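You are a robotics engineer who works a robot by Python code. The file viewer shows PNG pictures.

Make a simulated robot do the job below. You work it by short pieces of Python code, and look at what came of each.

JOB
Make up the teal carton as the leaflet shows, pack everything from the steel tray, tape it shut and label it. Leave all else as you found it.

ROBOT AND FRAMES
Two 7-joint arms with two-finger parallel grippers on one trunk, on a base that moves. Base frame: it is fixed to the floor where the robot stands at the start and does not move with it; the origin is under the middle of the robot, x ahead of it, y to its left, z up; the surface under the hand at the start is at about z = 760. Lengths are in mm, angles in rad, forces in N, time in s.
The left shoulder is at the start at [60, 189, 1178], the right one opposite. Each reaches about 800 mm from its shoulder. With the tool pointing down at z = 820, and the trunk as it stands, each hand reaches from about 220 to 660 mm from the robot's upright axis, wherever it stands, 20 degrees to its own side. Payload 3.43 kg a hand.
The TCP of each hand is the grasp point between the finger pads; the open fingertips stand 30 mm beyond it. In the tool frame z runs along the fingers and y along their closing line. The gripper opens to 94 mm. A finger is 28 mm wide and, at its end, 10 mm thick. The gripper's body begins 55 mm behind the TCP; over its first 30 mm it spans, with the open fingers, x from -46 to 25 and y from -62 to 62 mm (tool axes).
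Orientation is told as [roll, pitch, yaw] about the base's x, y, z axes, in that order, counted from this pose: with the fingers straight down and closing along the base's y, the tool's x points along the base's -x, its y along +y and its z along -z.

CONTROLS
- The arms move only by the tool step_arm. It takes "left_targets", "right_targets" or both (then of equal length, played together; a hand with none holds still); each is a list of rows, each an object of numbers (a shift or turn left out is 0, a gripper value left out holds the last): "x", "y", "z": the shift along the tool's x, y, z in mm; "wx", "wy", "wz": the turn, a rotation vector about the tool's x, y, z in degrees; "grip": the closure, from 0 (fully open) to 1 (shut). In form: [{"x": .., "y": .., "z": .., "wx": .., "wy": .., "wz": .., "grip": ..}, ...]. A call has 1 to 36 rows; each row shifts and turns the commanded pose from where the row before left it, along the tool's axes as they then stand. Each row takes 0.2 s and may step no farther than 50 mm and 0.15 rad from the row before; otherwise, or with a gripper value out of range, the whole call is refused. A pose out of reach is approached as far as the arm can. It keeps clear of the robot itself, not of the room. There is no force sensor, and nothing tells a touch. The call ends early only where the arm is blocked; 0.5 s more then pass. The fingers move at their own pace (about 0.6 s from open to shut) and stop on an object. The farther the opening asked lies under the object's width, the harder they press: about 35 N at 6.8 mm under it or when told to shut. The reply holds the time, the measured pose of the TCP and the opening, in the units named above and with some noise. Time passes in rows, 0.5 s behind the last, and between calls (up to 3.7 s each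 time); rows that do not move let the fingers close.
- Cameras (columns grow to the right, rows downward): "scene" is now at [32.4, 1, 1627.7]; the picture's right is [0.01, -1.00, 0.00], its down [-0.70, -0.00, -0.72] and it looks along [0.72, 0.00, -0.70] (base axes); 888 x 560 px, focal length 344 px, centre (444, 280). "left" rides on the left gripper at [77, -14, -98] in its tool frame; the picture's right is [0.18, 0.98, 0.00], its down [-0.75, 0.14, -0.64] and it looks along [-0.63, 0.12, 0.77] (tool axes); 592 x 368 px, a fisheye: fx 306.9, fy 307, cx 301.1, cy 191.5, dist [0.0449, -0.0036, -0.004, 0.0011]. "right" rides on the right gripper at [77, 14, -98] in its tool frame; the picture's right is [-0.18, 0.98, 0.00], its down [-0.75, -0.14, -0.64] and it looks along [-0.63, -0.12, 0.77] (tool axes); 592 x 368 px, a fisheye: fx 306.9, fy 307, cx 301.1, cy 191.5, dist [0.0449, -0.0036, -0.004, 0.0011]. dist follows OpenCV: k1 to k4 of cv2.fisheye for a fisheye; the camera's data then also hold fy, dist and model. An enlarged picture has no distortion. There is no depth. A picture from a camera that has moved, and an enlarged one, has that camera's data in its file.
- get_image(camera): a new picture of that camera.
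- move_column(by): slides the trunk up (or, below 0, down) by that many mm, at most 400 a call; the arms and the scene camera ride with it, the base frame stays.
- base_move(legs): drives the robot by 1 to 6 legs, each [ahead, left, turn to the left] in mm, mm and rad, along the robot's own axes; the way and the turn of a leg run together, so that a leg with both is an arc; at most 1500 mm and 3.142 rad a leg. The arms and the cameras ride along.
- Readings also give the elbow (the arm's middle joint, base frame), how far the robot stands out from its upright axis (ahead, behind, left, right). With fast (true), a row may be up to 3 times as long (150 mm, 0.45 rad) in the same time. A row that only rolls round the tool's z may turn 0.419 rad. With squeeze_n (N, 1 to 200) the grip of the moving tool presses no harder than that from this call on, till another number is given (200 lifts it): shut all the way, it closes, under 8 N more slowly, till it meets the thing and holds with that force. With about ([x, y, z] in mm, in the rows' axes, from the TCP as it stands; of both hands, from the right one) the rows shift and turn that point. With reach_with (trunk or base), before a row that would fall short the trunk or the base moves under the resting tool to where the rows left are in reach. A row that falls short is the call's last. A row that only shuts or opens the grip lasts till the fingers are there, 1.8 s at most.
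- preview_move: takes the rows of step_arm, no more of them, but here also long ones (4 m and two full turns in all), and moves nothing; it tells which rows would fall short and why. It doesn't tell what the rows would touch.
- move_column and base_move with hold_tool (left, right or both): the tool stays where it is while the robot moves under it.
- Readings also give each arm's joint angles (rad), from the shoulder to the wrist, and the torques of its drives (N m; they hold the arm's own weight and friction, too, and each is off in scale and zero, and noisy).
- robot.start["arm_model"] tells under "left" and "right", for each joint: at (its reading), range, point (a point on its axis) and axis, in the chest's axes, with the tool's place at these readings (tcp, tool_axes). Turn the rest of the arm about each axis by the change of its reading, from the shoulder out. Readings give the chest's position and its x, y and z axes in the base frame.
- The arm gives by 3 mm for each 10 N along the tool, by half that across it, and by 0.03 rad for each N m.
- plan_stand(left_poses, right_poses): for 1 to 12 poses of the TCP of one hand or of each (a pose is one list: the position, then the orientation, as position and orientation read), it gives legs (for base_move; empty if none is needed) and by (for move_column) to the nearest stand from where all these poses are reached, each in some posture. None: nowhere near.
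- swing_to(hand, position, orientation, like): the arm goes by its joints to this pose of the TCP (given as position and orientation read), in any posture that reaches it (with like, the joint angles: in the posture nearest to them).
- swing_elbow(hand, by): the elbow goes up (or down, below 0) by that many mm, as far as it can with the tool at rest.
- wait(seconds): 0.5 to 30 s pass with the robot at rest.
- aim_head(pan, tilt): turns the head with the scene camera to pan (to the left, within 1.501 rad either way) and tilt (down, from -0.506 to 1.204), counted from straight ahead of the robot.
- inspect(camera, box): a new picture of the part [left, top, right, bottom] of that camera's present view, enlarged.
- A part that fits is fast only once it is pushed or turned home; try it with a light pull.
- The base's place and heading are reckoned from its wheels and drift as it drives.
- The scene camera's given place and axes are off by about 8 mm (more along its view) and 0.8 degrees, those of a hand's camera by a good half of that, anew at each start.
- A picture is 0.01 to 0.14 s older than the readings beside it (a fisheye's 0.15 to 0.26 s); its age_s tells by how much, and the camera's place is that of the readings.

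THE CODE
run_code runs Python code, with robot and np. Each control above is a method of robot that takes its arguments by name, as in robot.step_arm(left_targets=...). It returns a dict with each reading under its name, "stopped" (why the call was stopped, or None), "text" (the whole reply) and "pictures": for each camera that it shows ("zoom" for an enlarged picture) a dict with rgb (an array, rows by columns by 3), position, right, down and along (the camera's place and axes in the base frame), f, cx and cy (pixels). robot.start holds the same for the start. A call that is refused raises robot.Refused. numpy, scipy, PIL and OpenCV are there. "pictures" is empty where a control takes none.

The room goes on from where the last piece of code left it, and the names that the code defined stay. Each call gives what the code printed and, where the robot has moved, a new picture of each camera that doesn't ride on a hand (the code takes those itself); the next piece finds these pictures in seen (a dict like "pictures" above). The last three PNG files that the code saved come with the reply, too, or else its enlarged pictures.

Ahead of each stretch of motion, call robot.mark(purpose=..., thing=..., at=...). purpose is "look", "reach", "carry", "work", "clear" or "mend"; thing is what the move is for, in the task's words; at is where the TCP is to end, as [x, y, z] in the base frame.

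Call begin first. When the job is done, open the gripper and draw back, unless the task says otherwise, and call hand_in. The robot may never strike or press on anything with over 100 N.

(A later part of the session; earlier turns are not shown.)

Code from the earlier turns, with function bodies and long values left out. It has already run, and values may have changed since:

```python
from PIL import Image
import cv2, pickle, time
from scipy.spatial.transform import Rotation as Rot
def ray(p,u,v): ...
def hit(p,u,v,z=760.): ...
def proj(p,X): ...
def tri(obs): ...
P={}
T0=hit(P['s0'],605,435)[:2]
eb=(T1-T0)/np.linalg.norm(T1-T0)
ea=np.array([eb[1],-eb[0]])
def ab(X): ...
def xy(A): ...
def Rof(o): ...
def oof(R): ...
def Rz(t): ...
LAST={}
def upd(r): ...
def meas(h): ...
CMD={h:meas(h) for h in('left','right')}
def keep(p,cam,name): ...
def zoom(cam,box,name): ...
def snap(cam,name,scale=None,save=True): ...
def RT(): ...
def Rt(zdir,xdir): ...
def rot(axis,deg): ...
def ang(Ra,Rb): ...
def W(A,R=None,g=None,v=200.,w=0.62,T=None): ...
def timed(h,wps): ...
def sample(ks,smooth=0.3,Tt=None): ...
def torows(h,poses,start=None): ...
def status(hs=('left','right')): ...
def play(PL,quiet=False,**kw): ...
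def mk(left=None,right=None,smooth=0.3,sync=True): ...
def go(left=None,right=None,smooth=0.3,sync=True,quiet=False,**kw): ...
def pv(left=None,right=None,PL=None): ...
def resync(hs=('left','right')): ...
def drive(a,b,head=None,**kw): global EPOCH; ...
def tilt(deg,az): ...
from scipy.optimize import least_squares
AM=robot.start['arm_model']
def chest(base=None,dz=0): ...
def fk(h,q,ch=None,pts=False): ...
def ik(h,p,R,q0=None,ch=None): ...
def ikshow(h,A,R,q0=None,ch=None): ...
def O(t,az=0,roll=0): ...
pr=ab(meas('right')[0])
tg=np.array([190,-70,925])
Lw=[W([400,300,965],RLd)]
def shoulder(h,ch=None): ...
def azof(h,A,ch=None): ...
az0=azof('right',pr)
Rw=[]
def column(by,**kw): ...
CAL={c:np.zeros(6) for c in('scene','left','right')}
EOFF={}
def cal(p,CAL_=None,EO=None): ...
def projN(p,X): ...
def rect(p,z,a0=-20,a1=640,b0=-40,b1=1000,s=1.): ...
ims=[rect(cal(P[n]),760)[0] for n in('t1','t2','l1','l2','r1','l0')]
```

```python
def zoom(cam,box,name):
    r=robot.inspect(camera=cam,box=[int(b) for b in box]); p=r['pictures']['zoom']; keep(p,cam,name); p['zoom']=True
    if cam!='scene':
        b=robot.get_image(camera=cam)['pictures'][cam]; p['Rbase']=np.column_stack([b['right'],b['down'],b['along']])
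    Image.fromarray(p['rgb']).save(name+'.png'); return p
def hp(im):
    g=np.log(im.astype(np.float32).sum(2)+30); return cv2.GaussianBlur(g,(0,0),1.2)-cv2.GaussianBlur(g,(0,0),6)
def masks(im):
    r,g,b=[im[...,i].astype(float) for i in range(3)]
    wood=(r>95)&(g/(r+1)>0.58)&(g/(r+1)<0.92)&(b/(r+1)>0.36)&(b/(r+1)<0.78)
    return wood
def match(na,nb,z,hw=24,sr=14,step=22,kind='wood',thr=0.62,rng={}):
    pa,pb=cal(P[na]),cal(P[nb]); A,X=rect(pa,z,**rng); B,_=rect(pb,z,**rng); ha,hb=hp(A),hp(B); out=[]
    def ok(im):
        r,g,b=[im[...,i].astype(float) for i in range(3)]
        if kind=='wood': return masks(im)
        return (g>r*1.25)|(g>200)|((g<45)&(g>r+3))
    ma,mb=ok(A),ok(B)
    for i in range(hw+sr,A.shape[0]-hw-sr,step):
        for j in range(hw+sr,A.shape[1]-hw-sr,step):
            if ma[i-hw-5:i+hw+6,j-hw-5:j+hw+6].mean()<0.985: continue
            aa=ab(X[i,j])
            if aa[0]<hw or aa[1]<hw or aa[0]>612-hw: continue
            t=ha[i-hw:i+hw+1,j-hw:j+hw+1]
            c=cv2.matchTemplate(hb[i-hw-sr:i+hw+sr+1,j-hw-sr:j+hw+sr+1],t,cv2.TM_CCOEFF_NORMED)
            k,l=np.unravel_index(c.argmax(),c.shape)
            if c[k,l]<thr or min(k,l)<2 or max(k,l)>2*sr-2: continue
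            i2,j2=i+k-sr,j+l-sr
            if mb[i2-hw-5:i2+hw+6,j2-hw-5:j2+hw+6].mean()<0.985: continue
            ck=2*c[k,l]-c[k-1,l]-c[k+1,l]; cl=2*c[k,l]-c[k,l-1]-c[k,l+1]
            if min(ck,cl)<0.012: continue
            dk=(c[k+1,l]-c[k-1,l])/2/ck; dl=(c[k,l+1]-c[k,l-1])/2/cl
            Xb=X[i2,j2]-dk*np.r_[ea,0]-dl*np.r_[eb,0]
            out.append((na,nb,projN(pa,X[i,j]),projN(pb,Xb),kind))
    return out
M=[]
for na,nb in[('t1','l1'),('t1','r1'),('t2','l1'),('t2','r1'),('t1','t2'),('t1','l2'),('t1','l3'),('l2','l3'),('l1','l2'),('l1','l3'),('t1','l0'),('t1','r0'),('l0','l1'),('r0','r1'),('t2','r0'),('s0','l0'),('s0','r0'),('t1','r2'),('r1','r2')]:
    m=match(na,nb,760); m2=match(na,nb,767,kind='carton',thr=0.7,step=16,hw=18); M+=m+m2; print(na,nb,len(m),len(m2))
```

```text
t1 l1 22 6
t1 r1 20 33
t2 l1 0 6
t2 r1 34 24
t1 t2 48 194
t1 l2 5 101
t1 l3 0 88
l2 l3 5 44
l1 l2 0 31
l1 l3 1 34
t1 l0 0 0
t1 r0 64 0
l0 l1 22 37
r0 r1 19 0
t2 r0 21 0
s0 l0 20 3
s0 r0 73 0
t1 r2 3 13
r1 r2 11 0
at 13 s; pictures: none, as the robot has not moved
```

```python
def strong(m):
    p=P[m[0]]; 
    X=hit(cal(p),*m[2],767); a=ab(X)
    im=rect(cal(p),767,a[0]-14,a[0]+14,a[1]-14,a[1]+14)[0].astype(np.float32).sum(2)
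    gx=cv2.Sobel(im,cv2.CV_32F,1,0);gy=cv2.Sobel(im,cv2.CV_32F,0,1)
    return np.linalg.eigvalsh([[np.mean(gx*gx),np.mean(gx*gy)],[np.mean(gx*gy),np.mean(gy*gy)]])[0]>1500
M2=[m for m in M if m[4]=='wood' or strong(m)]
print(len(M2),sum(m[4]=='carton' for m in M2))
def raysN(p,uv):
    uv=np.asarray(uv,float); x=(uv[:,0]-p['cx'])/p['f']; y=(uv[:,1]-p['cy'])/p.get('fy',p['f'])
    if p.get('model')=='fisheye':
        td=np.hypot(x,y); th=td.copy(); k=p['dist']
        for i in range(8): th=th-(th*(1+k[0]*th**2+k[1]*th**4+k[2]*th**6+k[3]*th**8)-td)/(1+3*k[0]*th**2+5*k[1]*th**4+7*k[2]*th**6+9*k[3]*th**8)
        s=np.sin(th)/np.maximum(td,1e-9); L=np.stack([s*x,s*y,np.cos(th)],1)
    else: L=np.stack([x,y,np.ones_like(x)],1)
    D=L@np.array([p['right'],p['down'],p['along']]); return D/np.linalg.norm(D,axis=1)[:,None]
def hitN(p,uv,z):
    D=raysN(p,uv); return p['position']+D*((z-p['position'][2])/D[:,2])[:,None]
def solve(M2,epochs,extra=None,ref=1):
    G={}
    for m in M2: G.setdefault((m[0],m[1],m[4]),[]).append(m)
    G={k:(np.array([m[2] for m in v]),np.array([m[3] for m in v])) for k,v in G.items()}
    def unpack(x):
        C={'scene':x[0:6],'left':x[6:12],'right':x[12:18]}; E={e:x[20+3*i:23+3*i] for i,e in enumerate(epochs)}; return C,E,x[18],x[19]
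    def f(x,show=False):
        C,E,zt,zc=unpack(x); res=[]
        for (na,nb,kind),(ua,ub) in G.items():
            z=zt+(zc if kind=='carton' else 0); d=(hitN(cal(P[na],C,E),ua,z)-hitN(cal(P[nb],C,E),ub,z))[:,:2]
            if show: print(na,nb,kind,len(d),np.median(d,0),np.median(np.abs(d),0))
            res.append(d.ravel()/0.7*min(1,np.sqrt(15/len(d))))
        res=np.concatenate(res); res=np.sign(res)*np.sqrt(2*np.log1p(res**2/2))
        pri=np.r_[x[0:3]/6,x[3:6]/9,x[6:9]/3,x[9:12]/5,x[12:15]/3,x[15:18]/5,(zt-760)/10,(zc-8)/2,x[20:]/20]
        return np.r_[res,pri,extra(C,E,zt) if extra else []]
    x0=np.zeros(20+3*len(epochs)); x0[18]=760; x0[19]=8
    s=least_squares(f,x0); f(s.x,True); sd=np.sqrt(np.diag(np.linalg.inv(s.jac.T@s.jac)))
    print(unpack(s.x)); print('sd',sd); return unpack(s.x)
sol=solve(M2,[0])
# fingertip pictures
def tool2w(h,v,rd=None):
    rd=rd or LAST; return np.array(rd[h+'_position'])+Rof(rd[h+'_orientation'])@np.array(v,float)
def draw(p,pts,name,lines=(),col=(255,0,255),scale=1):
    im=p['rgb'].copy(); im=cv2.resize(im,None,fx=scale,fy=scale,interpolation=cv2.INTER_CUBIC)
    for X in pts:
        u=projN(p,np.array(X,float))*scale
        if np.all(np.isfinite(u)) and np.all(np.abs(u)<1e4): cv2.drawMarker(im,(int(u[0]),int(u[1])),col,cv2.MARKER_CROSS,9,1)
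    for L in lines:
        L=np.array(L,float); Q=np.concatenate([np.linspace(L[i],L[i+1],12) for i in range(len(L)-1)]); u=projN(p,Q)*scale
        u=u[np.all(np.isfinite(u),1)&np.all(np.abs(u)<1e4,1)]
        if len(u)>1: cv2.polylines(im,[u.astype(np.int32)],False,col,1,cv2.LINE_AA)
    Image.fromarray(im).save(name+'.png')
def tips(h):
    w=LAST[h+'_grip_width']/2
    return [[tool2w(h,[x,s*y,30]) for x,y in((14,w),(-14,w),(-14,w+10),(14,w+10),(14,w))] for s in(1,-1)]
p=zoom('right',[220,90,380,220],'rz'); draw(cal(p,sol[0]),[],'rz',tips('right'))
p=zoom('left',[150,80,450,230],'lz'); draw(cal(p,sol[0]),[],'lz',tips('left'),scale=2)
p=zoom('scene',[480,280,540,340],'sz'); draw(cal(p,sol[0]),[],'sz',tips('right'))
```

```text
382 14
t1 l1 wood 22 [-0.1 -0.1] [0.2 0.5]
t1 r1 wood 20 [-0.   0.3] [0.2 0.3]
t2 r1 wood 34 [-0.   0.2] [0.1 0.2]
t1 t2 wood 48 [0.1 0.2] [0.1 0.2]
t1 t2 carton 2 [0.4 0.6] [0.4 0.6]
t1 l2 wood 5 [ 0.2 -2.8] [0.2 2.8]
t1 l2 carton 2 [-0.9 -2.7] [0.9 2.7]
t1 l3 carton 4 [-2.6 -0.3] [2.6 0.3]
l2 l3 wood 5 [1.  5.6] [1.  5.6]
l2 l3 carton 1 [-1.7  2.6] [1.7 2.6]
l1 l3 wood 1 [-3.2  6.3] [3.2 6.3]
l1 l3 carton 2 [-3.8  0. ] [3.8 0.5]
t1 r0 wood 64 [-0.2  0.1] [0.3 0.2]
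l0 l1 wood 22 [-0.2 -0.3] [0.2 0.3]
l0 l1 carton 3 [ 0.2 -4.3] [0.2 4.3]
r0 r1 wood 19 [0.1 0.4] [0.2 0.4]
t2 r0 wood 21 [ 0.1 -0.2] [0.1 0.2]
s0 l0 wood 20 [0.7 0.4] [0.7 0.8]
s0 r0 wood 73 [-0.2 -0.6] [0.2 0.6]
t1 r2 wood 3 [0.4 0.6] [0.4 0.6]
r1 r2 wood 11 [-0. -0.] [0.1 0.1]
({'scene': array([-0.9,  4.5,  1. , -2.5,  5.8, -2.2]), 'left': array([ -4.2,   2.4,   3.4,   7.8,  -3.9, -11.1]), 'right': array([ 5. ,  2.4, -5.9,  3.4, -8.5, -0.1])}, {0: array([ 2.4, -3.8, -4.5])}, np.float64(762.8312987531082), np.float64(7.433347612199516))
sd [1.  1.1 0.9 1.2 1.2 1.  1.1 0.6 1.  1.7 1.2 1.6 0.6 0.5 0.9 1.2 1.1 1.1 1.  0.9 0.4 0.5 0.6]
at 13 s; pictures: rz.png, lz.png, sz.png
```

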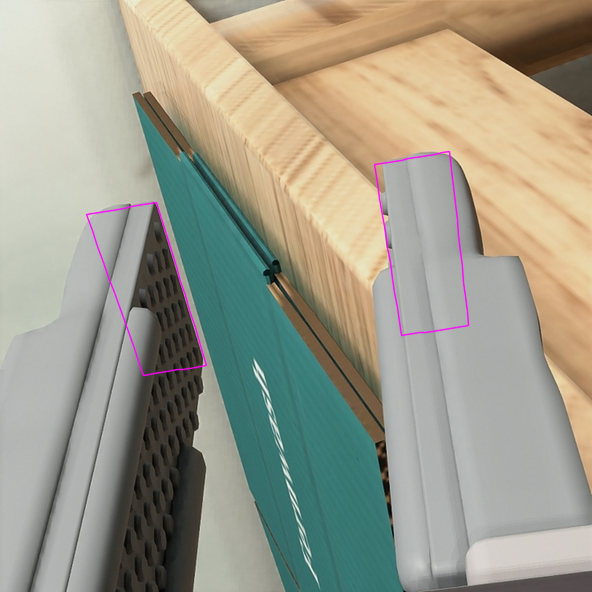

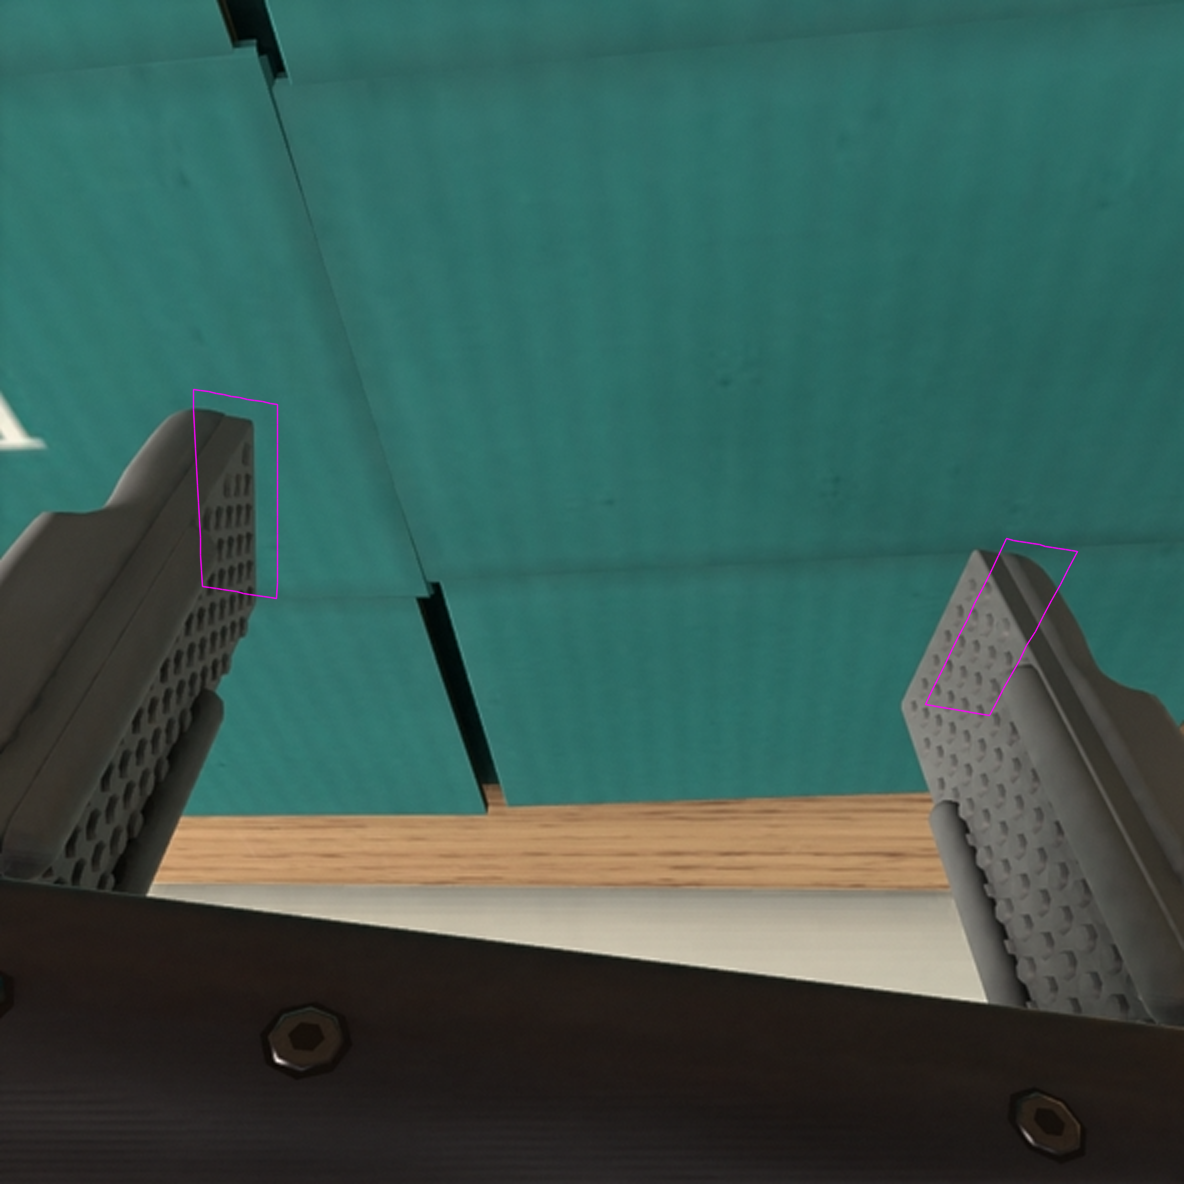

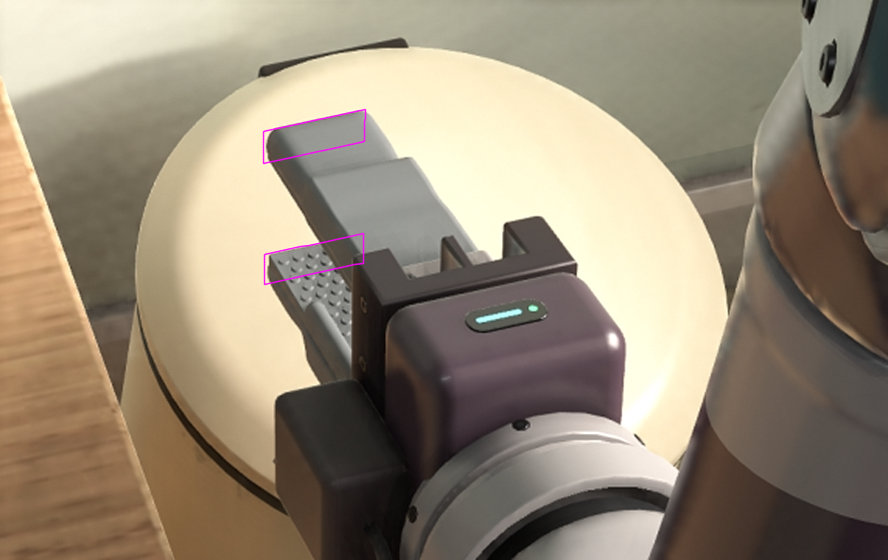

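```python
def tp(h,name,v): 
    rd=P[name]['read']; w=rd[h+'_grip_width']/2; return tool2w(h,[v[0],v[1]*w,30],rd)
FT=[('lz',tp('left','lz',(14,-1)),(126,210)),('lz',tp('left','lz',(-14,-1)),(128,301.5)),('lz',tp('left','lz',(14,1)),(487.5,275.5)),('lz',tp('left','lz',(-14,1)),(451,353.5)),
    ('rz',tp('right','rz',(14,-1)),(156,203)),('rz',tp('right','rz',(-14,-1)),(205,365)),('rz',tp('right','rz',(14,1)),(386,161)),
    ('sz',tp('right','sz',(-14,1)),(268,255))]
for n in('lz','rz','sz'): P[n+'_0']=P[n]
FT=[(n+'_0',X,uv) for n,X,uv in FT]
def extra(C,E,zt):
    out=[]
    for n,X,uv in FT:
        p=cal(P[n],C,E); out.append(np.cross(X-p['position'],raysN(p,[uv])[0])/0.5)
    return np.concatenate(out)
sol=solve(M2,[0],extra); print(extra(sol[0],sol[1],0).reshape(-1,3)*.5)
CAL.update(sol[0]); EOFF.update(sol[1]); ZT=float(sol[2])
M=[]
for na,nb in[('t1','l1'),('t1','r1'),('t2','l1'),('t2','r1'),('t1','t2'),('t1','l2'),('t1','l3'),('l2','l3'),('l1','l2'),('l1','l3'),('t1','l0'),('t1','r0'),('l0','l1'),('r0','r1'),('t2','r0'),('s0','l0'),('s0','r0'),('t1','r2'),('r1','r2')]:
    M+=match(na,nb,ZT,hw=18,sr=7,step=14)+[m for m in match(na,nb,ZT+8,kind='carton',thr=0.7,step=8,hw=14,sr=7) if strong(m)]
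M2=M
sol=solve(M2,[0],extra); print(extra(sol[0],sol[1],0).reshape(-1,3)*.5)
CAL.update(sol[0]); EOFF.update(sol[1]); ZT=float(sol[2])
```

```text
t1 l1 wood 22 [-0.2 -0. ] [0.2 0.4]
t1 r1 wood 20 [-0.1  0.6] [0.2 0.6]
t2 r1 wood 34 [-0.1  0.4] [0.2 0.4]
t1 t2 wood 48 [0.1 0.3] [0.1 0.3]
t1 t2 carton 2 [0.2 0.7] [0.2 0.7]
t1 l2 wood 5 [ 0.3 -2.2] [0.3 2.2]
t1 l2 carton 2 [-0.6 -2.3] [0.6 2.3]
t1 l3 carton 4 [-2.3 -0.2] [2.3 0.2]
l2 l3 wood 5 [1.3 4.5] [1.3 4.5]
l2 l3 carton 1 [-1.6  2.2] [1.6 2.2]
l1 l3 wood 1 [-1.   5.8] [1.  5.8]
l1 l3 carton 2 [-1.7 -1.6] [1.7 1.6]
t1 r0 wood 64 [-0.2  0.3] [0.3 0.3]
l0 l1 wood 22 [-0.2 -0.7] [0.2 0.7]
l0 l1 carton 3 [ 0.8 -6.3] [0.8 6.3]
r0 r1 wood 19 [0.  0.6] [0.2 0.6]
t2 r0 wood 21 [ 0.1 -0.3] [0.1 0.3]
s0 l0 wood 20 [ 0.6 -0. ] [0.6 0.4]
s0 r0 wood 73 [-0.1 -1. ] [0.2 1. ]
t1 r2 wood 3 [0.3 0.9] [0.3 0.9]
r1 r2 wood 11 [ 0.1 -0.2] [0.1 0.2]
({'scene': array([ 0.8,  5.2, -0.3, -1.7,  2.3, -4.6]), 'left': array([ -0.7,   0.9,   1.9,   2.6,  -6.3, -14.9]), 'right': array([ 4.8,  2.2, -5.2,  3.2, -5.9, -3.2])}, {0: array([ 1.3, -3.3, -4.9])}, np.float64(761.3155195614681), np.float64(8.142402093692674))
sd [0.9 0.8 0.7 0.9 1.  0.7 0.3 0.4 0.4 1.5 1.3 1.2 0.3 0.3 0.4 1.  1.  0.8 0.3 0.8 0.2 0.4 0.6]
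[[-0.5 -0.8 -0.2]
 [-0.2  0.1 -0.3]
 [-0.3 -0.5 -0.5]
 [-0.2  0.5  0.1]
 [-0.   0.   0.1]
 [-0.1  0.  -0.1]
 [-1.1  1.2 -0. ]
 [ 0.1 -0.2  0.1]]
t1 l1 wood 70 [-0.5  0. ] [0.5 0.1]
t1 l1 carton 12 [-0.5 -0.4] [0.5 0.4]
t1 r1 wood 76 [0.1 0.7] [0.1 0.8]
t2 l1 wood 4 [-1.4 -0.5] [1.4 0.5]
t2 l1 carton 12 [ 0.4 -0.1] [0.5 0.2]
t2 r1 wood 109 [0.1 0.8] [0.2 0.8]
t1 t2 wood 141 [ 0.1 -0.1] [0.1 0.1]
t1 t2 carton 17 [0.2 0. ] [0.3 0.1]
t1 l2 wood 29 [ 0.1 -2.1] [0.2 2.1]
t1 l2 carton 13 [-0.  -2.8] [0.1 2.8]
t1 l3 wood 9 [0.3 1.6] [0.3 1.6]
t1 l3 carton 16 [-0.3 -0.4] [0.3 0.4]
l2 l3 wood 20 [0.3 3.6] [0.3 3.6]
l2 l3 carton 11 [-0.7  2.4] [0.7 2.4]
l1 l2 wood 9 [-0.1 -2.5] [0.1 2.5]
l1 l2 carton 1 [ 1.1 -2.7] [1.1 2.7]
l1 l3 wood 12 [-0.4  1.7] [0.4 1.7]
l1 l3 carton 9 [-0.2  0.2] [0.2 0.3]
t1 l0 wood 48 [0.2 0.9] [0.2 0.9]
t1 r0 wood 198 [-0.6 -0.3] [0.6 0.4]
l0 l1 wood 105 [-0.6 -0.7] [0.6 0.7]
r0 r1 wood 70 [0.1 1.3] [0.3 1.3]
t2 r0 wood 83 [-0.  -0.4] [0.1 0.4]
s0 l0 wood 73 [0.9 0.1] [0.9 0.2]
s0 l0 carton 6 [-0.1  0.6] [0.1 0.6]
s0 r0 wood 216 [-0.3 -1.1] [0.3 1.1]
t1 r2 wood 13 [0.4 0.9] [0.4 0.9]
r1 r2 wood 50 [ 0.2 -0.8] [0.3 0.8]
({'scene': array([-0.7,  6.3, -3.5,  0.3,  3. , -8.2]), 'left': array([ -0.7,   1.1,   0.4,   3.5,  -4.8, -12.1]), 'right': array([ 5.1,  1.3, -5.8,  0.4, -7.7, -5.5])}, {0: array([ 0.6, -1.6, -5.9])}, np.float64(760.2211592093246), np.float64(12.448685870048672))
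sd [0.6 0.6 0.4 0.6 0.7 0.5 0.2 0.2 0.3 0.7 0.5 0.5 0.2 0.3 0.3 0.8 0.8 0.6 0.3 0.2 0.2 0.3 0.4]
[[-0.5 -0.4 -0.4]
 [-0.3  0.3 -0.4]
 [ 0.3 -0.3  0.1]
 [ 0.3  0.5  0.7]
 [-0.1  0.1 -0.4]
 [-0.2  0.1 -0.5]
 [-1.3  1.3 -0.5]
 [ 0.1 -0.9  0.3]]
at 13 s; pictures: none, as the robot has not moved
```

```python
snap('left','l4',save=False);snap('right','r4',save=False)
M=[m for m in M2 if m[0] not in('l2','l3') and m[1] not in('l2','l3')]
for na,nb in[('t1','l4'),('t2','l4'),('l1','l4'),('t1','lz_0')]:
    M+=match(na,nb,ZT,hw=18,sr=7,step=14)+[m for m in match(na,nb,ZT+10,kind='carton',thr=0.7,step=8,hw=14,sr=7) if strong(m)]
M2=M
sol=solve(M2,[0],extra); print(extra(sol[0],sol[1],0).reshape(-1,3)*.5)
CAL.update(sol[0]); EOFF.update(sol[1]); ZT=float(sol[2])
def H(n,u,v,z): return ab(hit(cal(P[n]),u,v,z))
def T(*obs):
    X,e=tri([(cal(P[n]),u,v) for n,u,v in obs]); return ab(X),e
print('far right top',T(('c1',701,38),('rz_0',134,94)))
print('near right top',T(('c1',809,366),('rz_0',378,441)))
print('wall near right',T(('c1',777,250),('rz_0',265,272)))
print('slot end',T(('c1',372,201),('lz_0',208,299)),T(('c1',385,331),('lz_0',137,40)))
for n,(u,v,z) in dict(farL=(97,161,769),wallL_far=(95,268,769),wallL_near=(98,399,769),nearL_top=(108,522,769),nearL_bot=(110,534,761),botSlot=(527,439,761)).items(): print(n,H('c1',u,v,z))
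zoom('right',[270,130,340,200],'a')
```

```text
t1 l1 wood 70 [-0.2 -0.3] [0.2 0.3]
t1 l1 carton 12 [-0.  -0.3] [0.4 0.3]
t1 r1 wood 76 [0.1 0.7] [0.1 0.7]
t2 l1 wood 4 [-0.7 -1.4] [0.7 1.4]
t2 l1 carton 12 [0.9 0. ] [0.9 0.1]
t2 r1 wood 109 [0.1 0.8] [0.2 0.8]
t1 t2 wood 141 [ 0.1 -0.1] [0.1 0.2]
t1 t2 carton 17 [ 0. -0.] [0.2 0.2]
t1 l0 wood 48 [0.4 0.6] [0.4 0.6]
t1 r0 wood 198 [-0.5 -0.3] [0.6 0.4]
l0 l1 wood 105 [-0.4 -0.9] [0.4 0.9]
r0 r1 wood 70 [0.1 1.2] [0.2 1.2]
t2 r0 wood 83 [-0.  -0.3] [0.1 0.3]
s0 l0 wood 73 [0.8 0. ] [0.8 0.3]
s0 l0 carton 6 [-0.1  0.7] [0.1 0.7]
s0 r0 wood 216 [-0.6 -1. ] [0.6 1. ]
t1 r2 wood 13 [0.4 0.9] [0.4 0.9]
r1 r2 wood 50 [ 0.2 -0.7] [0.3 0.7]
t1 l4 wood 12 [0.1 0.4] [0.1 0.4]
t1 l4 carton 16 [-0.3 -0.6] [0.3 0.6]
t2 l4 carton 5 [-1.2  0.3] [1.2 1.1]
l1 l4 wood 16 [-0.2  1.5] [0.2 1.5]
l1 l4 carton 6 [-2.2 -0.7] [2.2 0.7]
t1 lz_0 carton 8 [-0.4 -0.8] [0.4 0.8]
({'scene': array([-2.1,  6.2, -4.7,  0.2,  5.3, -6. ]), 'left': array([-1.1,  0.9, -0.1,  0.8, -4.9, -8.7]), 'right': array([ 5.2,  1.5, -6.6,  1.5, -8.9, -3.9])}, {0: array([ 1.1, -1.2, -6.2])}, np.float64(760.6627283480431), np.float64(11.777681610916575))
sd [0.7 0.6 0.5 0.7 0.7 0.5 0.2 0.2 0.3 0.8 0.6 0.5 0.3 0.3 0.3 0.8 0.8 0.6 0.3 0.3 0.2 0.3 0.4]
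[[-0.9 -0.4 -0.6]
 [-0.6  0.2 -0.8]
 [ 0.3 -0.6 -0.1]
 [ 0.3  0.1  0.4]
 [-0.1  0.  -0.6]
 [-0.1 -0.  -0.6]
 [-1.4  1.3 -0.7]
 [-0.4 -0.6 -0.1]]
far right top (array([542.4,  18.5, 773.6]), [0.1, 0.1])
near right top (array([273.5,  17.2, 771.6]), [0.3, 0.3])
wall near right (array([358.9,  14. , 772. ]), [0.2, 0.2])
slot end (array([457.4, 252. , 773.6]), [0.3, 0.3]) (array([359. , 255.3, 772.7]), [0.5, 0.5])
farL [536.4 420.1 769. ]
wallL_far [450.4 422.6 769. ]
wallL_near [355.  422.2 769. ]
nearL_top [273.7 418.1 769. ]
nearL_bot [270.6 419.4 761. ]
botSlot [272.6 185.9 761. ]
at 13 s; pictures: a.png
```

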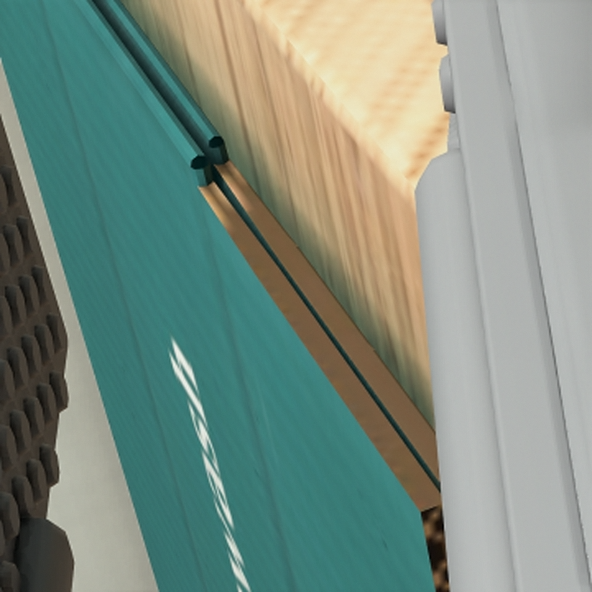

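```python
LOG=[]
_upd=upd
def upd(r):
    _upd(r)
    if 'left_joint torques' in r: LOG.append(dict(LAST))
    return r
def jac(h,rd=None):
    rd=rd or LAST; q=np.array(rd[h+'_joint angles']); p0=fk(h,q)[0]
    return np.array([(fk(h,q+1e-4*np.eye(7)[i])[0]-p0)/1e-4/1000 for i in range(7)])
def force(h,base):
    "force of the world on the hand, table axes, against a free reading nearby"
    dt=np.array(LAST[h+'_joint torques'])-np.array(base[h+'_joint torques'])
    return RT().T@np.linalg.lstsq(jac(h),-dt,rcond=None)[0]
robot.mark(purpose='reach',thing='teal carton',at=xy([400,300,802]).tolist())
go(left=[W([400,300,810],v=100)]); b=dict(LAST)
go(left=[W([400,300,802],v=30)],smooth=0.); print(force('left',b))
```

```text
L [401.1 300.4 808.4] err [ 1.1  0.4 -1.6] rot [ 0.  0. -0.] w 93.8 q [-0.14, 1.05, 0.18, 1.05, 0.05, 0.6, -0.16] tq [-0.39, -18.29, -10.01, -4.89, 0.09, -0.5, 0.07]
L [401.2 301.1 805.6] err [1.2 1.1 3.6] rot [-0.5 -0.  -0.2] w 93.6 q [-0.14, 1.06, 0.18, 1.04, 0.07, 0.6, -0.18] tq [-1.11, -12.82, -6.41, -2.91, -0.02, -0.39, 0.03]
[-2.6  1.6 10.5]
at 15 s; pictures: scene
```

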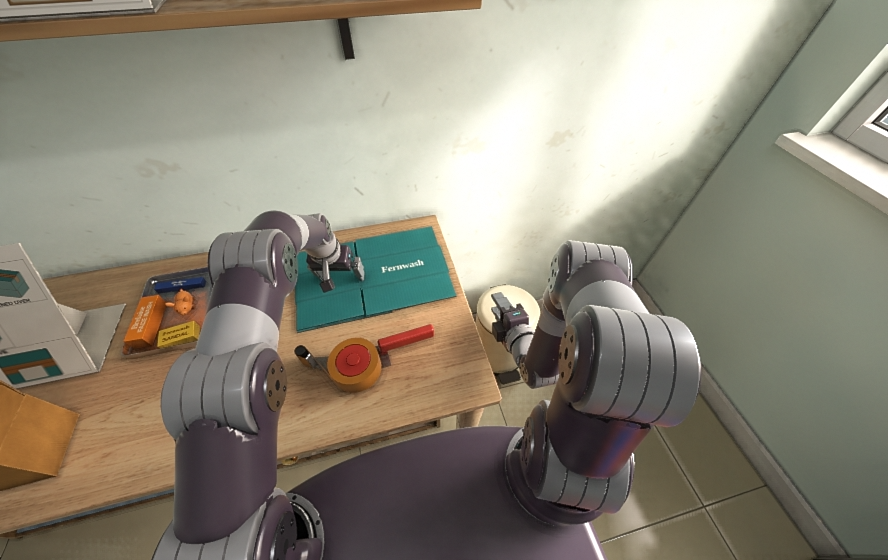

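```python
robot.mark(purpose='work',thing='teal carton',at=xy([400,170,803]).tolist())
go(left=[W([400,170,803],v=90)]); print(force('left',b))
snap('right','r5'); snap('right','r5'); zoom('scene',[330,200,560,370],'t3')
```

```text
L [400.9 172.1 805.8] err [0.9 2.1 2.8] rot [-0.4  0.1 -0.1] w 93.5 q [-0.36, 1.24, 0.08, 0.81, -0.03, 0.75, 0.13] tq [-2.34, -14.98, -7.62, -3.77, 0.23, -0.41, 0.06]
[-0.5  3.5  6.1]
at 17 s; pictures: scene, r5.png, t3.png
```

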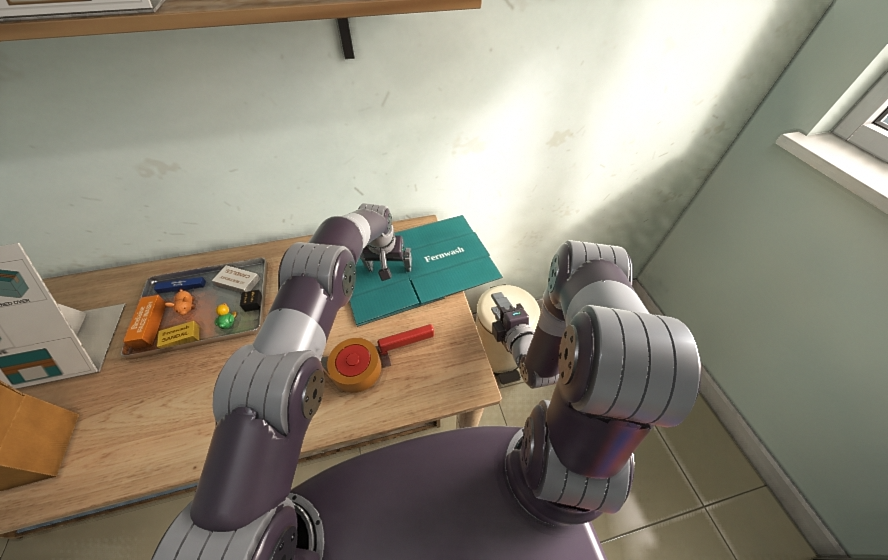

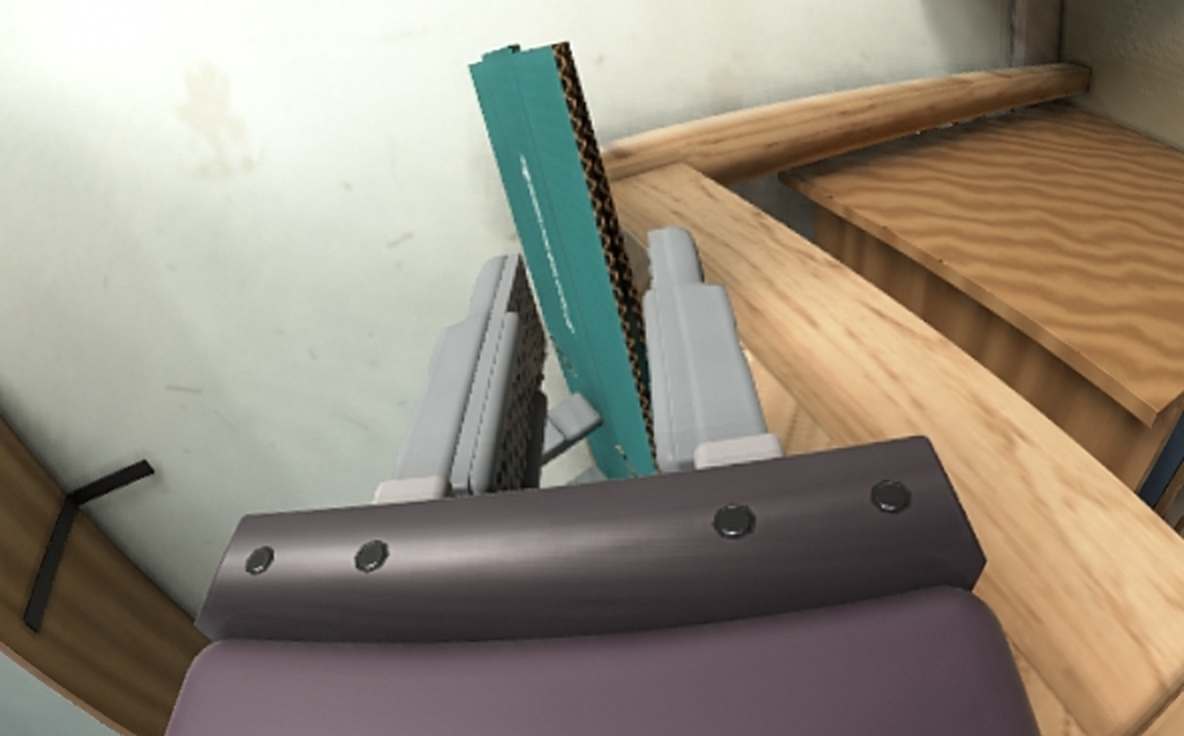

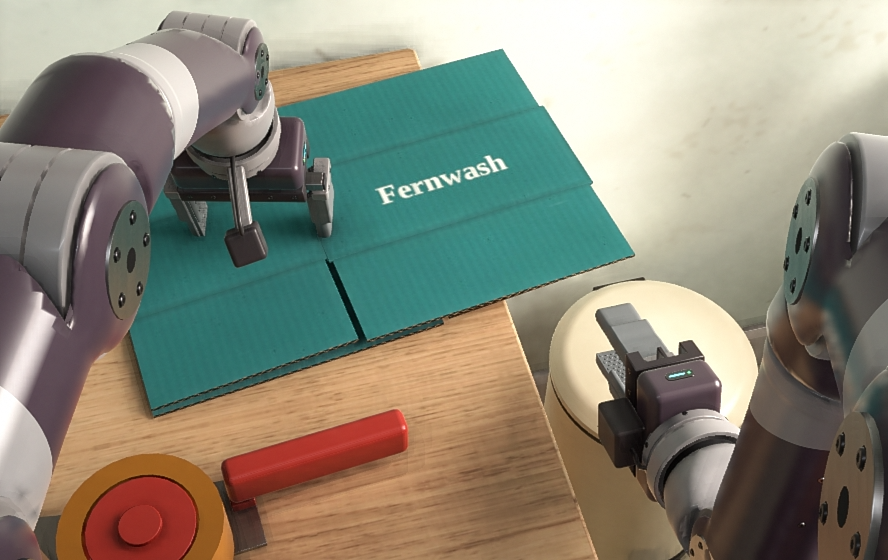

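```python
zoom('right',[255,10,345,100],'rz1'); zoom('scene',[455,260,515,300],'t4')
print(H('t3',634,255,772),H('t3',366,339,774),H('t3',153,409,770),H('t3',502,49,772), H('t3',505,300,ZT))
```

```text
[ 302.1 -121.3  772. ] [272.9 110.1 774. ] [252.9 275.9 770. ] [571.9 -87.6 772. ] [291.8  -8.3 760.7]
at 17 s; pictures: rz1.png, t4.png
```

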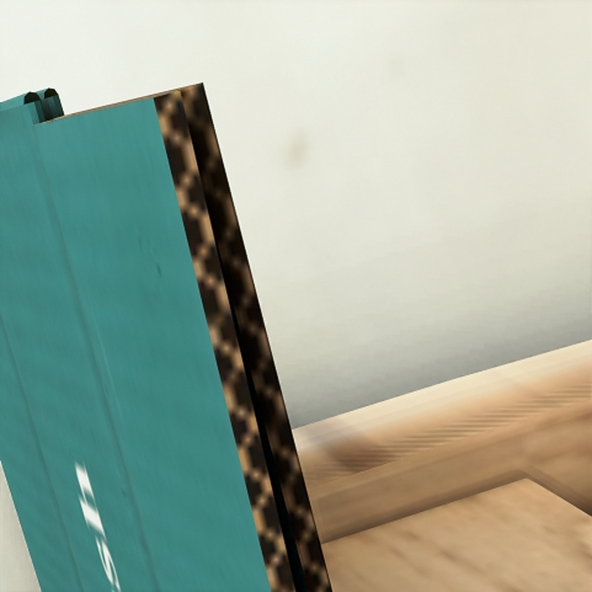

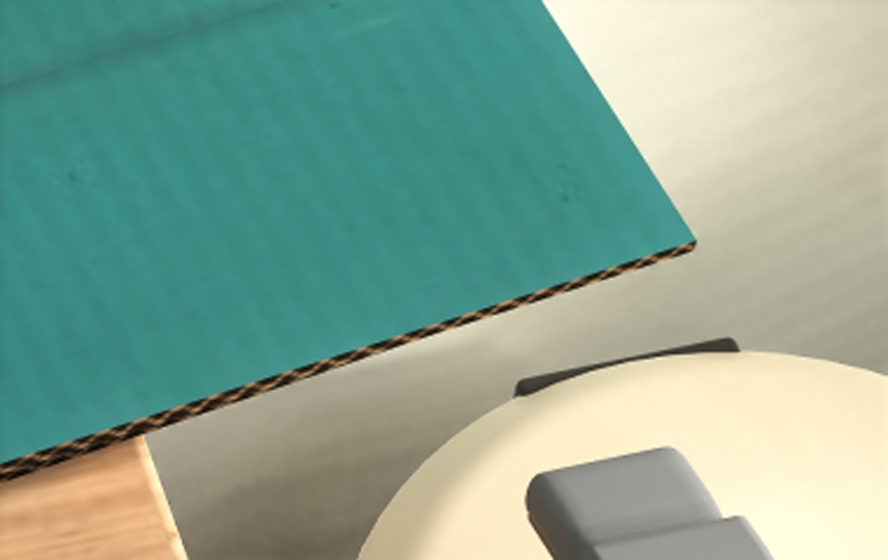

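```python
c_top,e=T(('rz1',154,98),('t4',695,240)); print(c_top,e)
print(T(('rz1',181,91),('t4',696,250)))
def onplane(n,u,v,A,nrm):
    p=cal(P[n]); d=ray(p,u,v); N=RT()@np.array(nrm,float); return ab(p['position']+d*((xy(A)-p['position'])@N)/(d@N))
e2=H('t4',0,463,773); print(e2)
azc=np.degrees(np.arctan2(302.1-272.9,110.1+121.3)); print(azc, np.degrees(np.arctan2(c_top[0]-e2[0],e2[1]-c_top[1])))
ca=np.array([np.cos(np.radians(azc)),np.sin(np.radians(azc)),0]); cb=np.array([-ca[1],ca[0],0])
for uv in[(154,98),(181,91),(203,83),(268,590),(297,590),(331,590)]: print(uv,onplane('rz1',*uv,c_top,ca))
```

```text
[ 300.6 -120.   773.8] [1.5, 1.5]
(array([ 300.2, -120.3,  770.7]), [1.8, 1.8])
[283.6  22.7 773. ]
7.1920503083867295 6.802720381371217
(154, 98) [ 300.4 -118.7  772.9]
(181, 91) [ 300.4 -118.7  769.6]
(203, 83) [ 300.5 -118.9  766.8]
(268, 590) [293.2 -61.4 773.4]
(297, 590) [293.1 -60.2 769.5]
(331, 590) [292.9 -58.8 764.9]
at 17 s; pictures: none, as the robot has not moved
```

```python
def at(A,R,off): return np.array(A,float)-RT().T@R@np.array(off,float)
def pt(h,off,cmd=False):
    p,R=CMD[h] if cmd else meas(h); return ab(p+R@np.array(off,float))
azc=7.0; ca=np.array([np.cos(np.radians(azc)),np.sin(np.radians(azc)),0]); cb=np.array([-ca[1],ca[0],0]); ez=np.array([0,0,1.])
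E=np.array([300.4,-118.7,769.6])+40*cb
Rh=O(70,azc,-90); HK=[0,15,30]
tgt=at(E-7*ca-3*ez,Rh,HK); print(tgt)
robot.mark(purpose='reach',thing='teal carton',at=xy(tgt).tolist())
go(right=[W(tgt,Rh,v=100)])
print(pt('right',HK))
snap('right','r6',save=False); zoom('right',[285,70,375,160],'rz2'); zoom('scene',[465,265,525,305],'t5')
```

```text
[265.7 -82.7 791. ]
R [267.1 -82.3 790.1] err [ 1.5  0.4 -0.9] rot [ 0.1 -0.3  0.1] w 30.0 q [0.44, 0.5, 1.31, 1.26, -0.58, -1.17, -1.53] tq [-0.2, -9.77, -7.44, -2.04, 0.01, -1.41, -0.06]
[290.2 -79.4 765.9]
at 19 s; pictures: scene, rz2.png, t5.png
```

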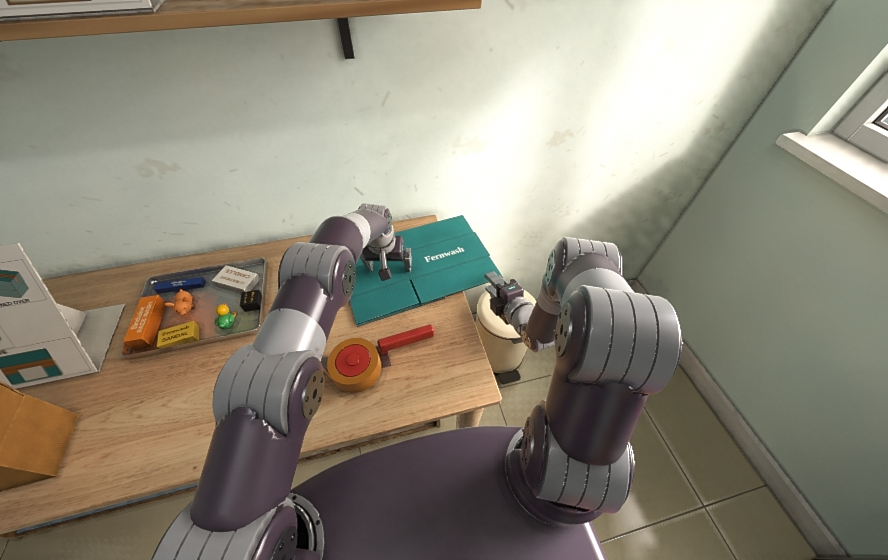

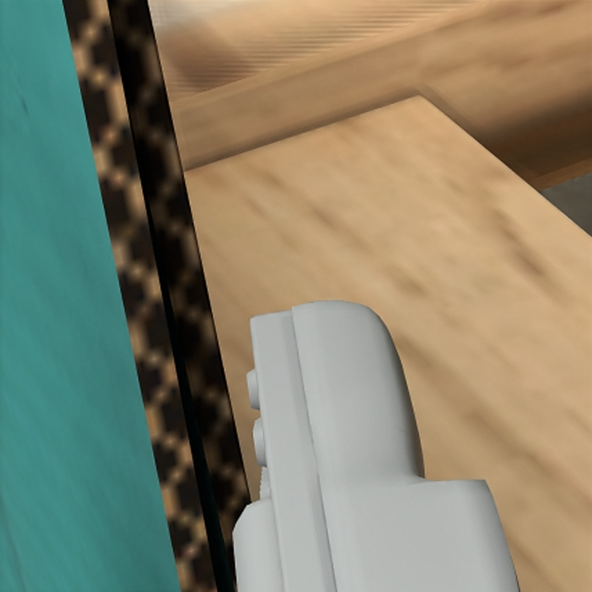

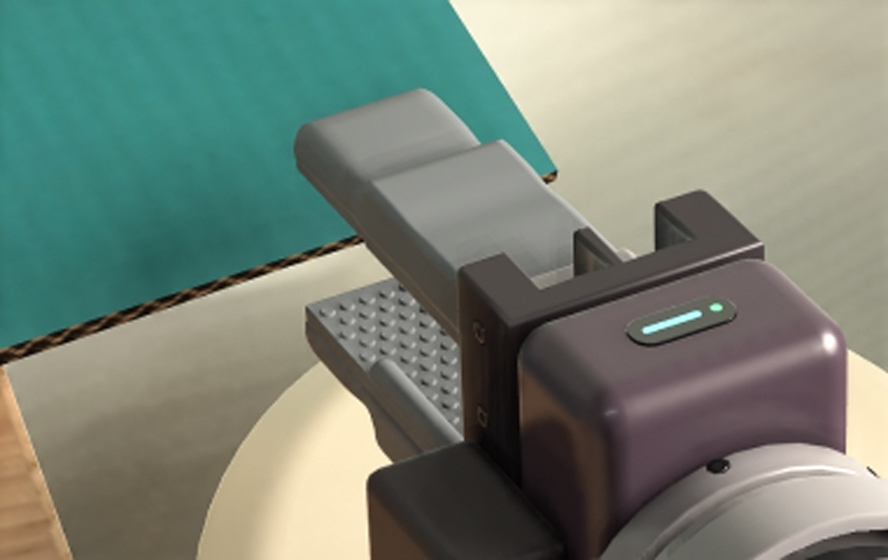

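```python
def plane(n,u1,u2):
    p=cal(P[n]); N=np.cross(ray(p,*u1),ray(p,*u2)); N/=np.linalg.norm(N); return RT().T@N,ab(p['position'])
def line2(pl1,pl2,near):
    d=np.cross(pl1[0],pl2[0]); d/=np.linalg.norm(d)
    return np.linalg.solve([pl1[0],pl2[0],d],[pl1[0]@pl1[1],pl2[0]@pl2[1],d@near]),d
Eb,d=line2(plane('rz2',(108,0),(218,590)),plane('t5',(0,364),(557,181)),E); print(Eb,d.round(3)*100)
pl=plane('t5',(305,305),(395,277)); hk=onplane('rz2',251,318,pl[1],pl[0]); print(hk,pt('right',[14,15,30]))
print('gap',(Eb-hk)@ca,(Eb-hk)[2])
```

```text
[297.3 -78.8 767.6] [ 13.4 -99.1   0. ]
[292.9 -92.7 762.7] [291.9 -93.3 765.9]
gap 6.084404587717513 4.918102129191993
at 19 s; pictures: none, as the robot has not moved
```

```python
def cA(h): return ab(CMD[h][0])
p0=cA('right'); b=dict(LAST)
robot.mark(purpose='work',thing='teal carton',at=xy(p0+9.5*ca+19*ez).tolist())
go(right=[W(p0+8.3*ca+1*ez,v=25),W(p0+8.3*ca+9*ez,v=25),W(p0+9.5*ca+19*ez,v=25)],smooth=0.1); print(force('right',b))
snap('right','r6',save=False); zoom('right',[265,40,405,180],'rz2'); zoom('scene',[400,240,525,320],'t5')
```

```text
R [276.4 -81.6 808.6] err [ 1.3 -0.1 -1.4] rot [ 0.1 -0.2  0.1] w 30.0 q [0.42, 0.44, 1.29, 1.31, -0.57, -1.13, -1.5] tq [-0.79, -9.4, -7.9, -2.44, 0.05, -1.4, 0.01]
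[-3.5 -0.6  2.2]
at 20 s; pictures: scene, rz2.png, t5.png
```

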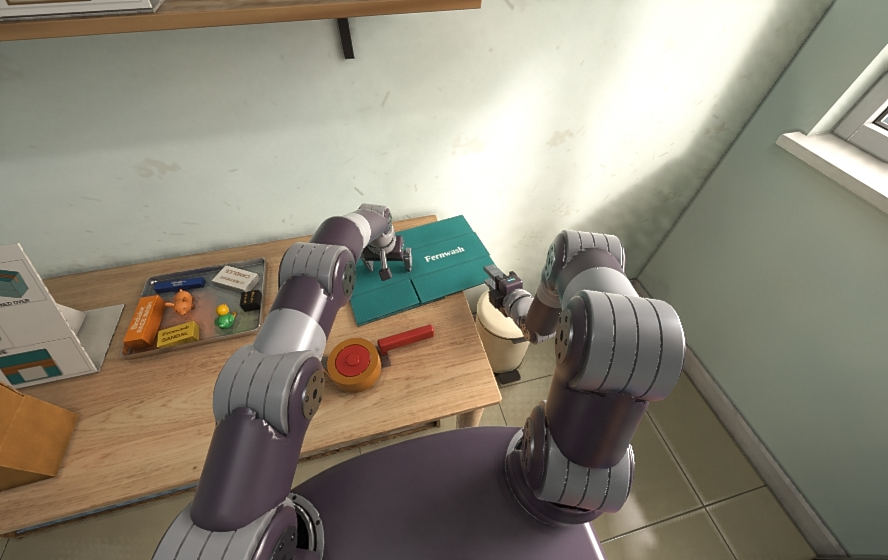

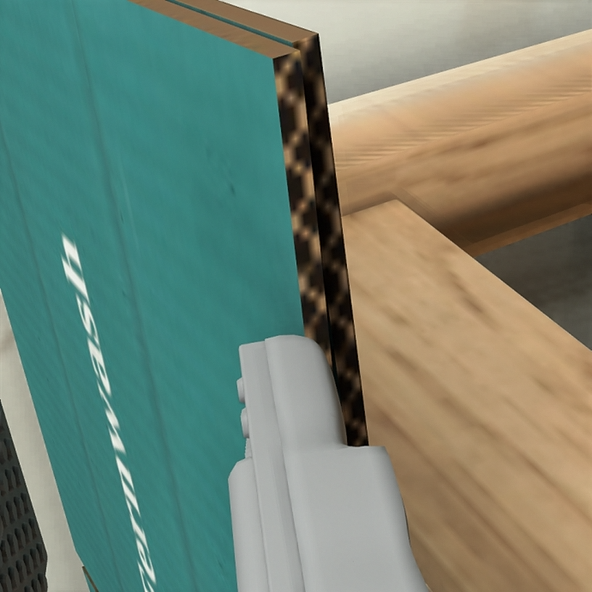

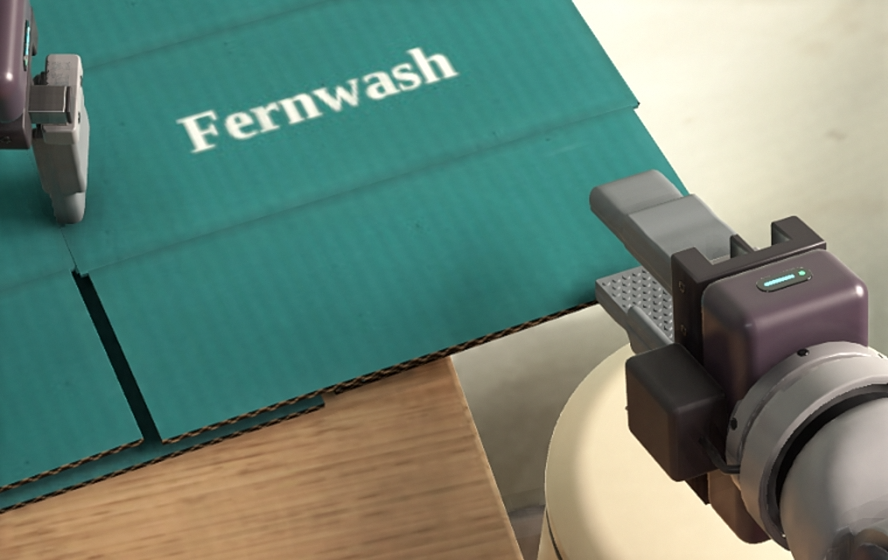

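```python
Eb2,d=line2(plane('rz2',(297,49),(330,370)),plane('t5',(163,444),(594,303)),E); print(Eb2,d*100,'was',Eb)
Et2,d=line2(plane('rz2',(274,57),(303,334)),plane('t5',(163,440),(594,299)),E); print(Et2,d*100)
pl=plane('t5',(596,279),(642,265)); hk=onplane('rz2',239,344,pl[1],pl[0]); print(hk,pt('right',[14,15,30]))
print('gap',(Eb2-hk)@ca,(Eb2-hk)[2])
print(H('t3',366,339,774),H('t5',163,440,774),H('t3',592,183,773),H('t5',639,103,773))
status()
```

```text
[297.5 -78.7 771.7] [ 13.6 -99.1  -0.4] was [297.3 -78.8 767.6]
[296.9 -78.9 775.2] [ 14.7 -98.9  -2. ]
[301.7 -92.2 782.4] [301.1 -92.6 784.3]
gap -2.5934934064392166 -10.76097755343369
[272.9 110.1 774. ] [272.6 107.2 774. ] [ 385.4 -113.8  773. ] [ 388.2 -116.2  773. ]
L [403.2 170.6 805.7] err [3.2 0.6 2.7] rot [-0.5 -0.1 -0. ] w 93.6 q [-0.37, 1.24, 0.08, 0.82, -0.03, 0.75, 0.13] tq [-1.26, -15.72, -7.1, -2.88, 0.09, -0.09, -0.07]
R [276.4 -81.6 808.6] err [ 1.3 -0.1 -1.4] rot [ 0.1 -0.2  0.1] w 30.0 q [0.42, 0.44, 1.29, 1.31, -0.57, -1.13, -1.5] tq [-0.79, -9.4, -7.9, -2.44, 0.05, -1.4, 0.01]
at 20 s; pictures: none, as the robot has not moved
```

```python
robot.mark(purpose='mend',thing='teal carton',at=xy(p0+4*ca).tolist())
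go(right=[W(p0+1*ca+17*ez,v=40),W(p0+1*ca+2*ez,v=40),W(p0+5*ca+2*ez,v=30)],left=[W(cA('left')-1.5*ez)],smooth=0.1)
snap('right','r6',save=False); zoom('right',[285,70,375,160],'rz2'); zoom('scene',[465,265,525,305],'t5')
```

```text
L [403.3 170.6 805.6] err [3.3 0.6 4.1] rot [-0.6 -0.1 -0.3] w 93.5 q [-0.36, 1.24, 0.08, 0.81, -0.03, 0.75, 0.12] tq [-1.64, -14.35, -6.8, -2.96, 0.13, -0.14, -0.06]
R [273.2 -83.  791.3] err [ 2.5 -0.9 -1.7] rot [ 0.1 -0.3  0.2] w 30.0 q [0.43, 0.5, 1.3, 1.26, -0.58, -1.16, -1.52] tq [-0.65, -9.95, -7.48, -2.09, 0.12, -1.39, -0.04]
at 22 s; pictures: scene, rz2.png, t5.png
```

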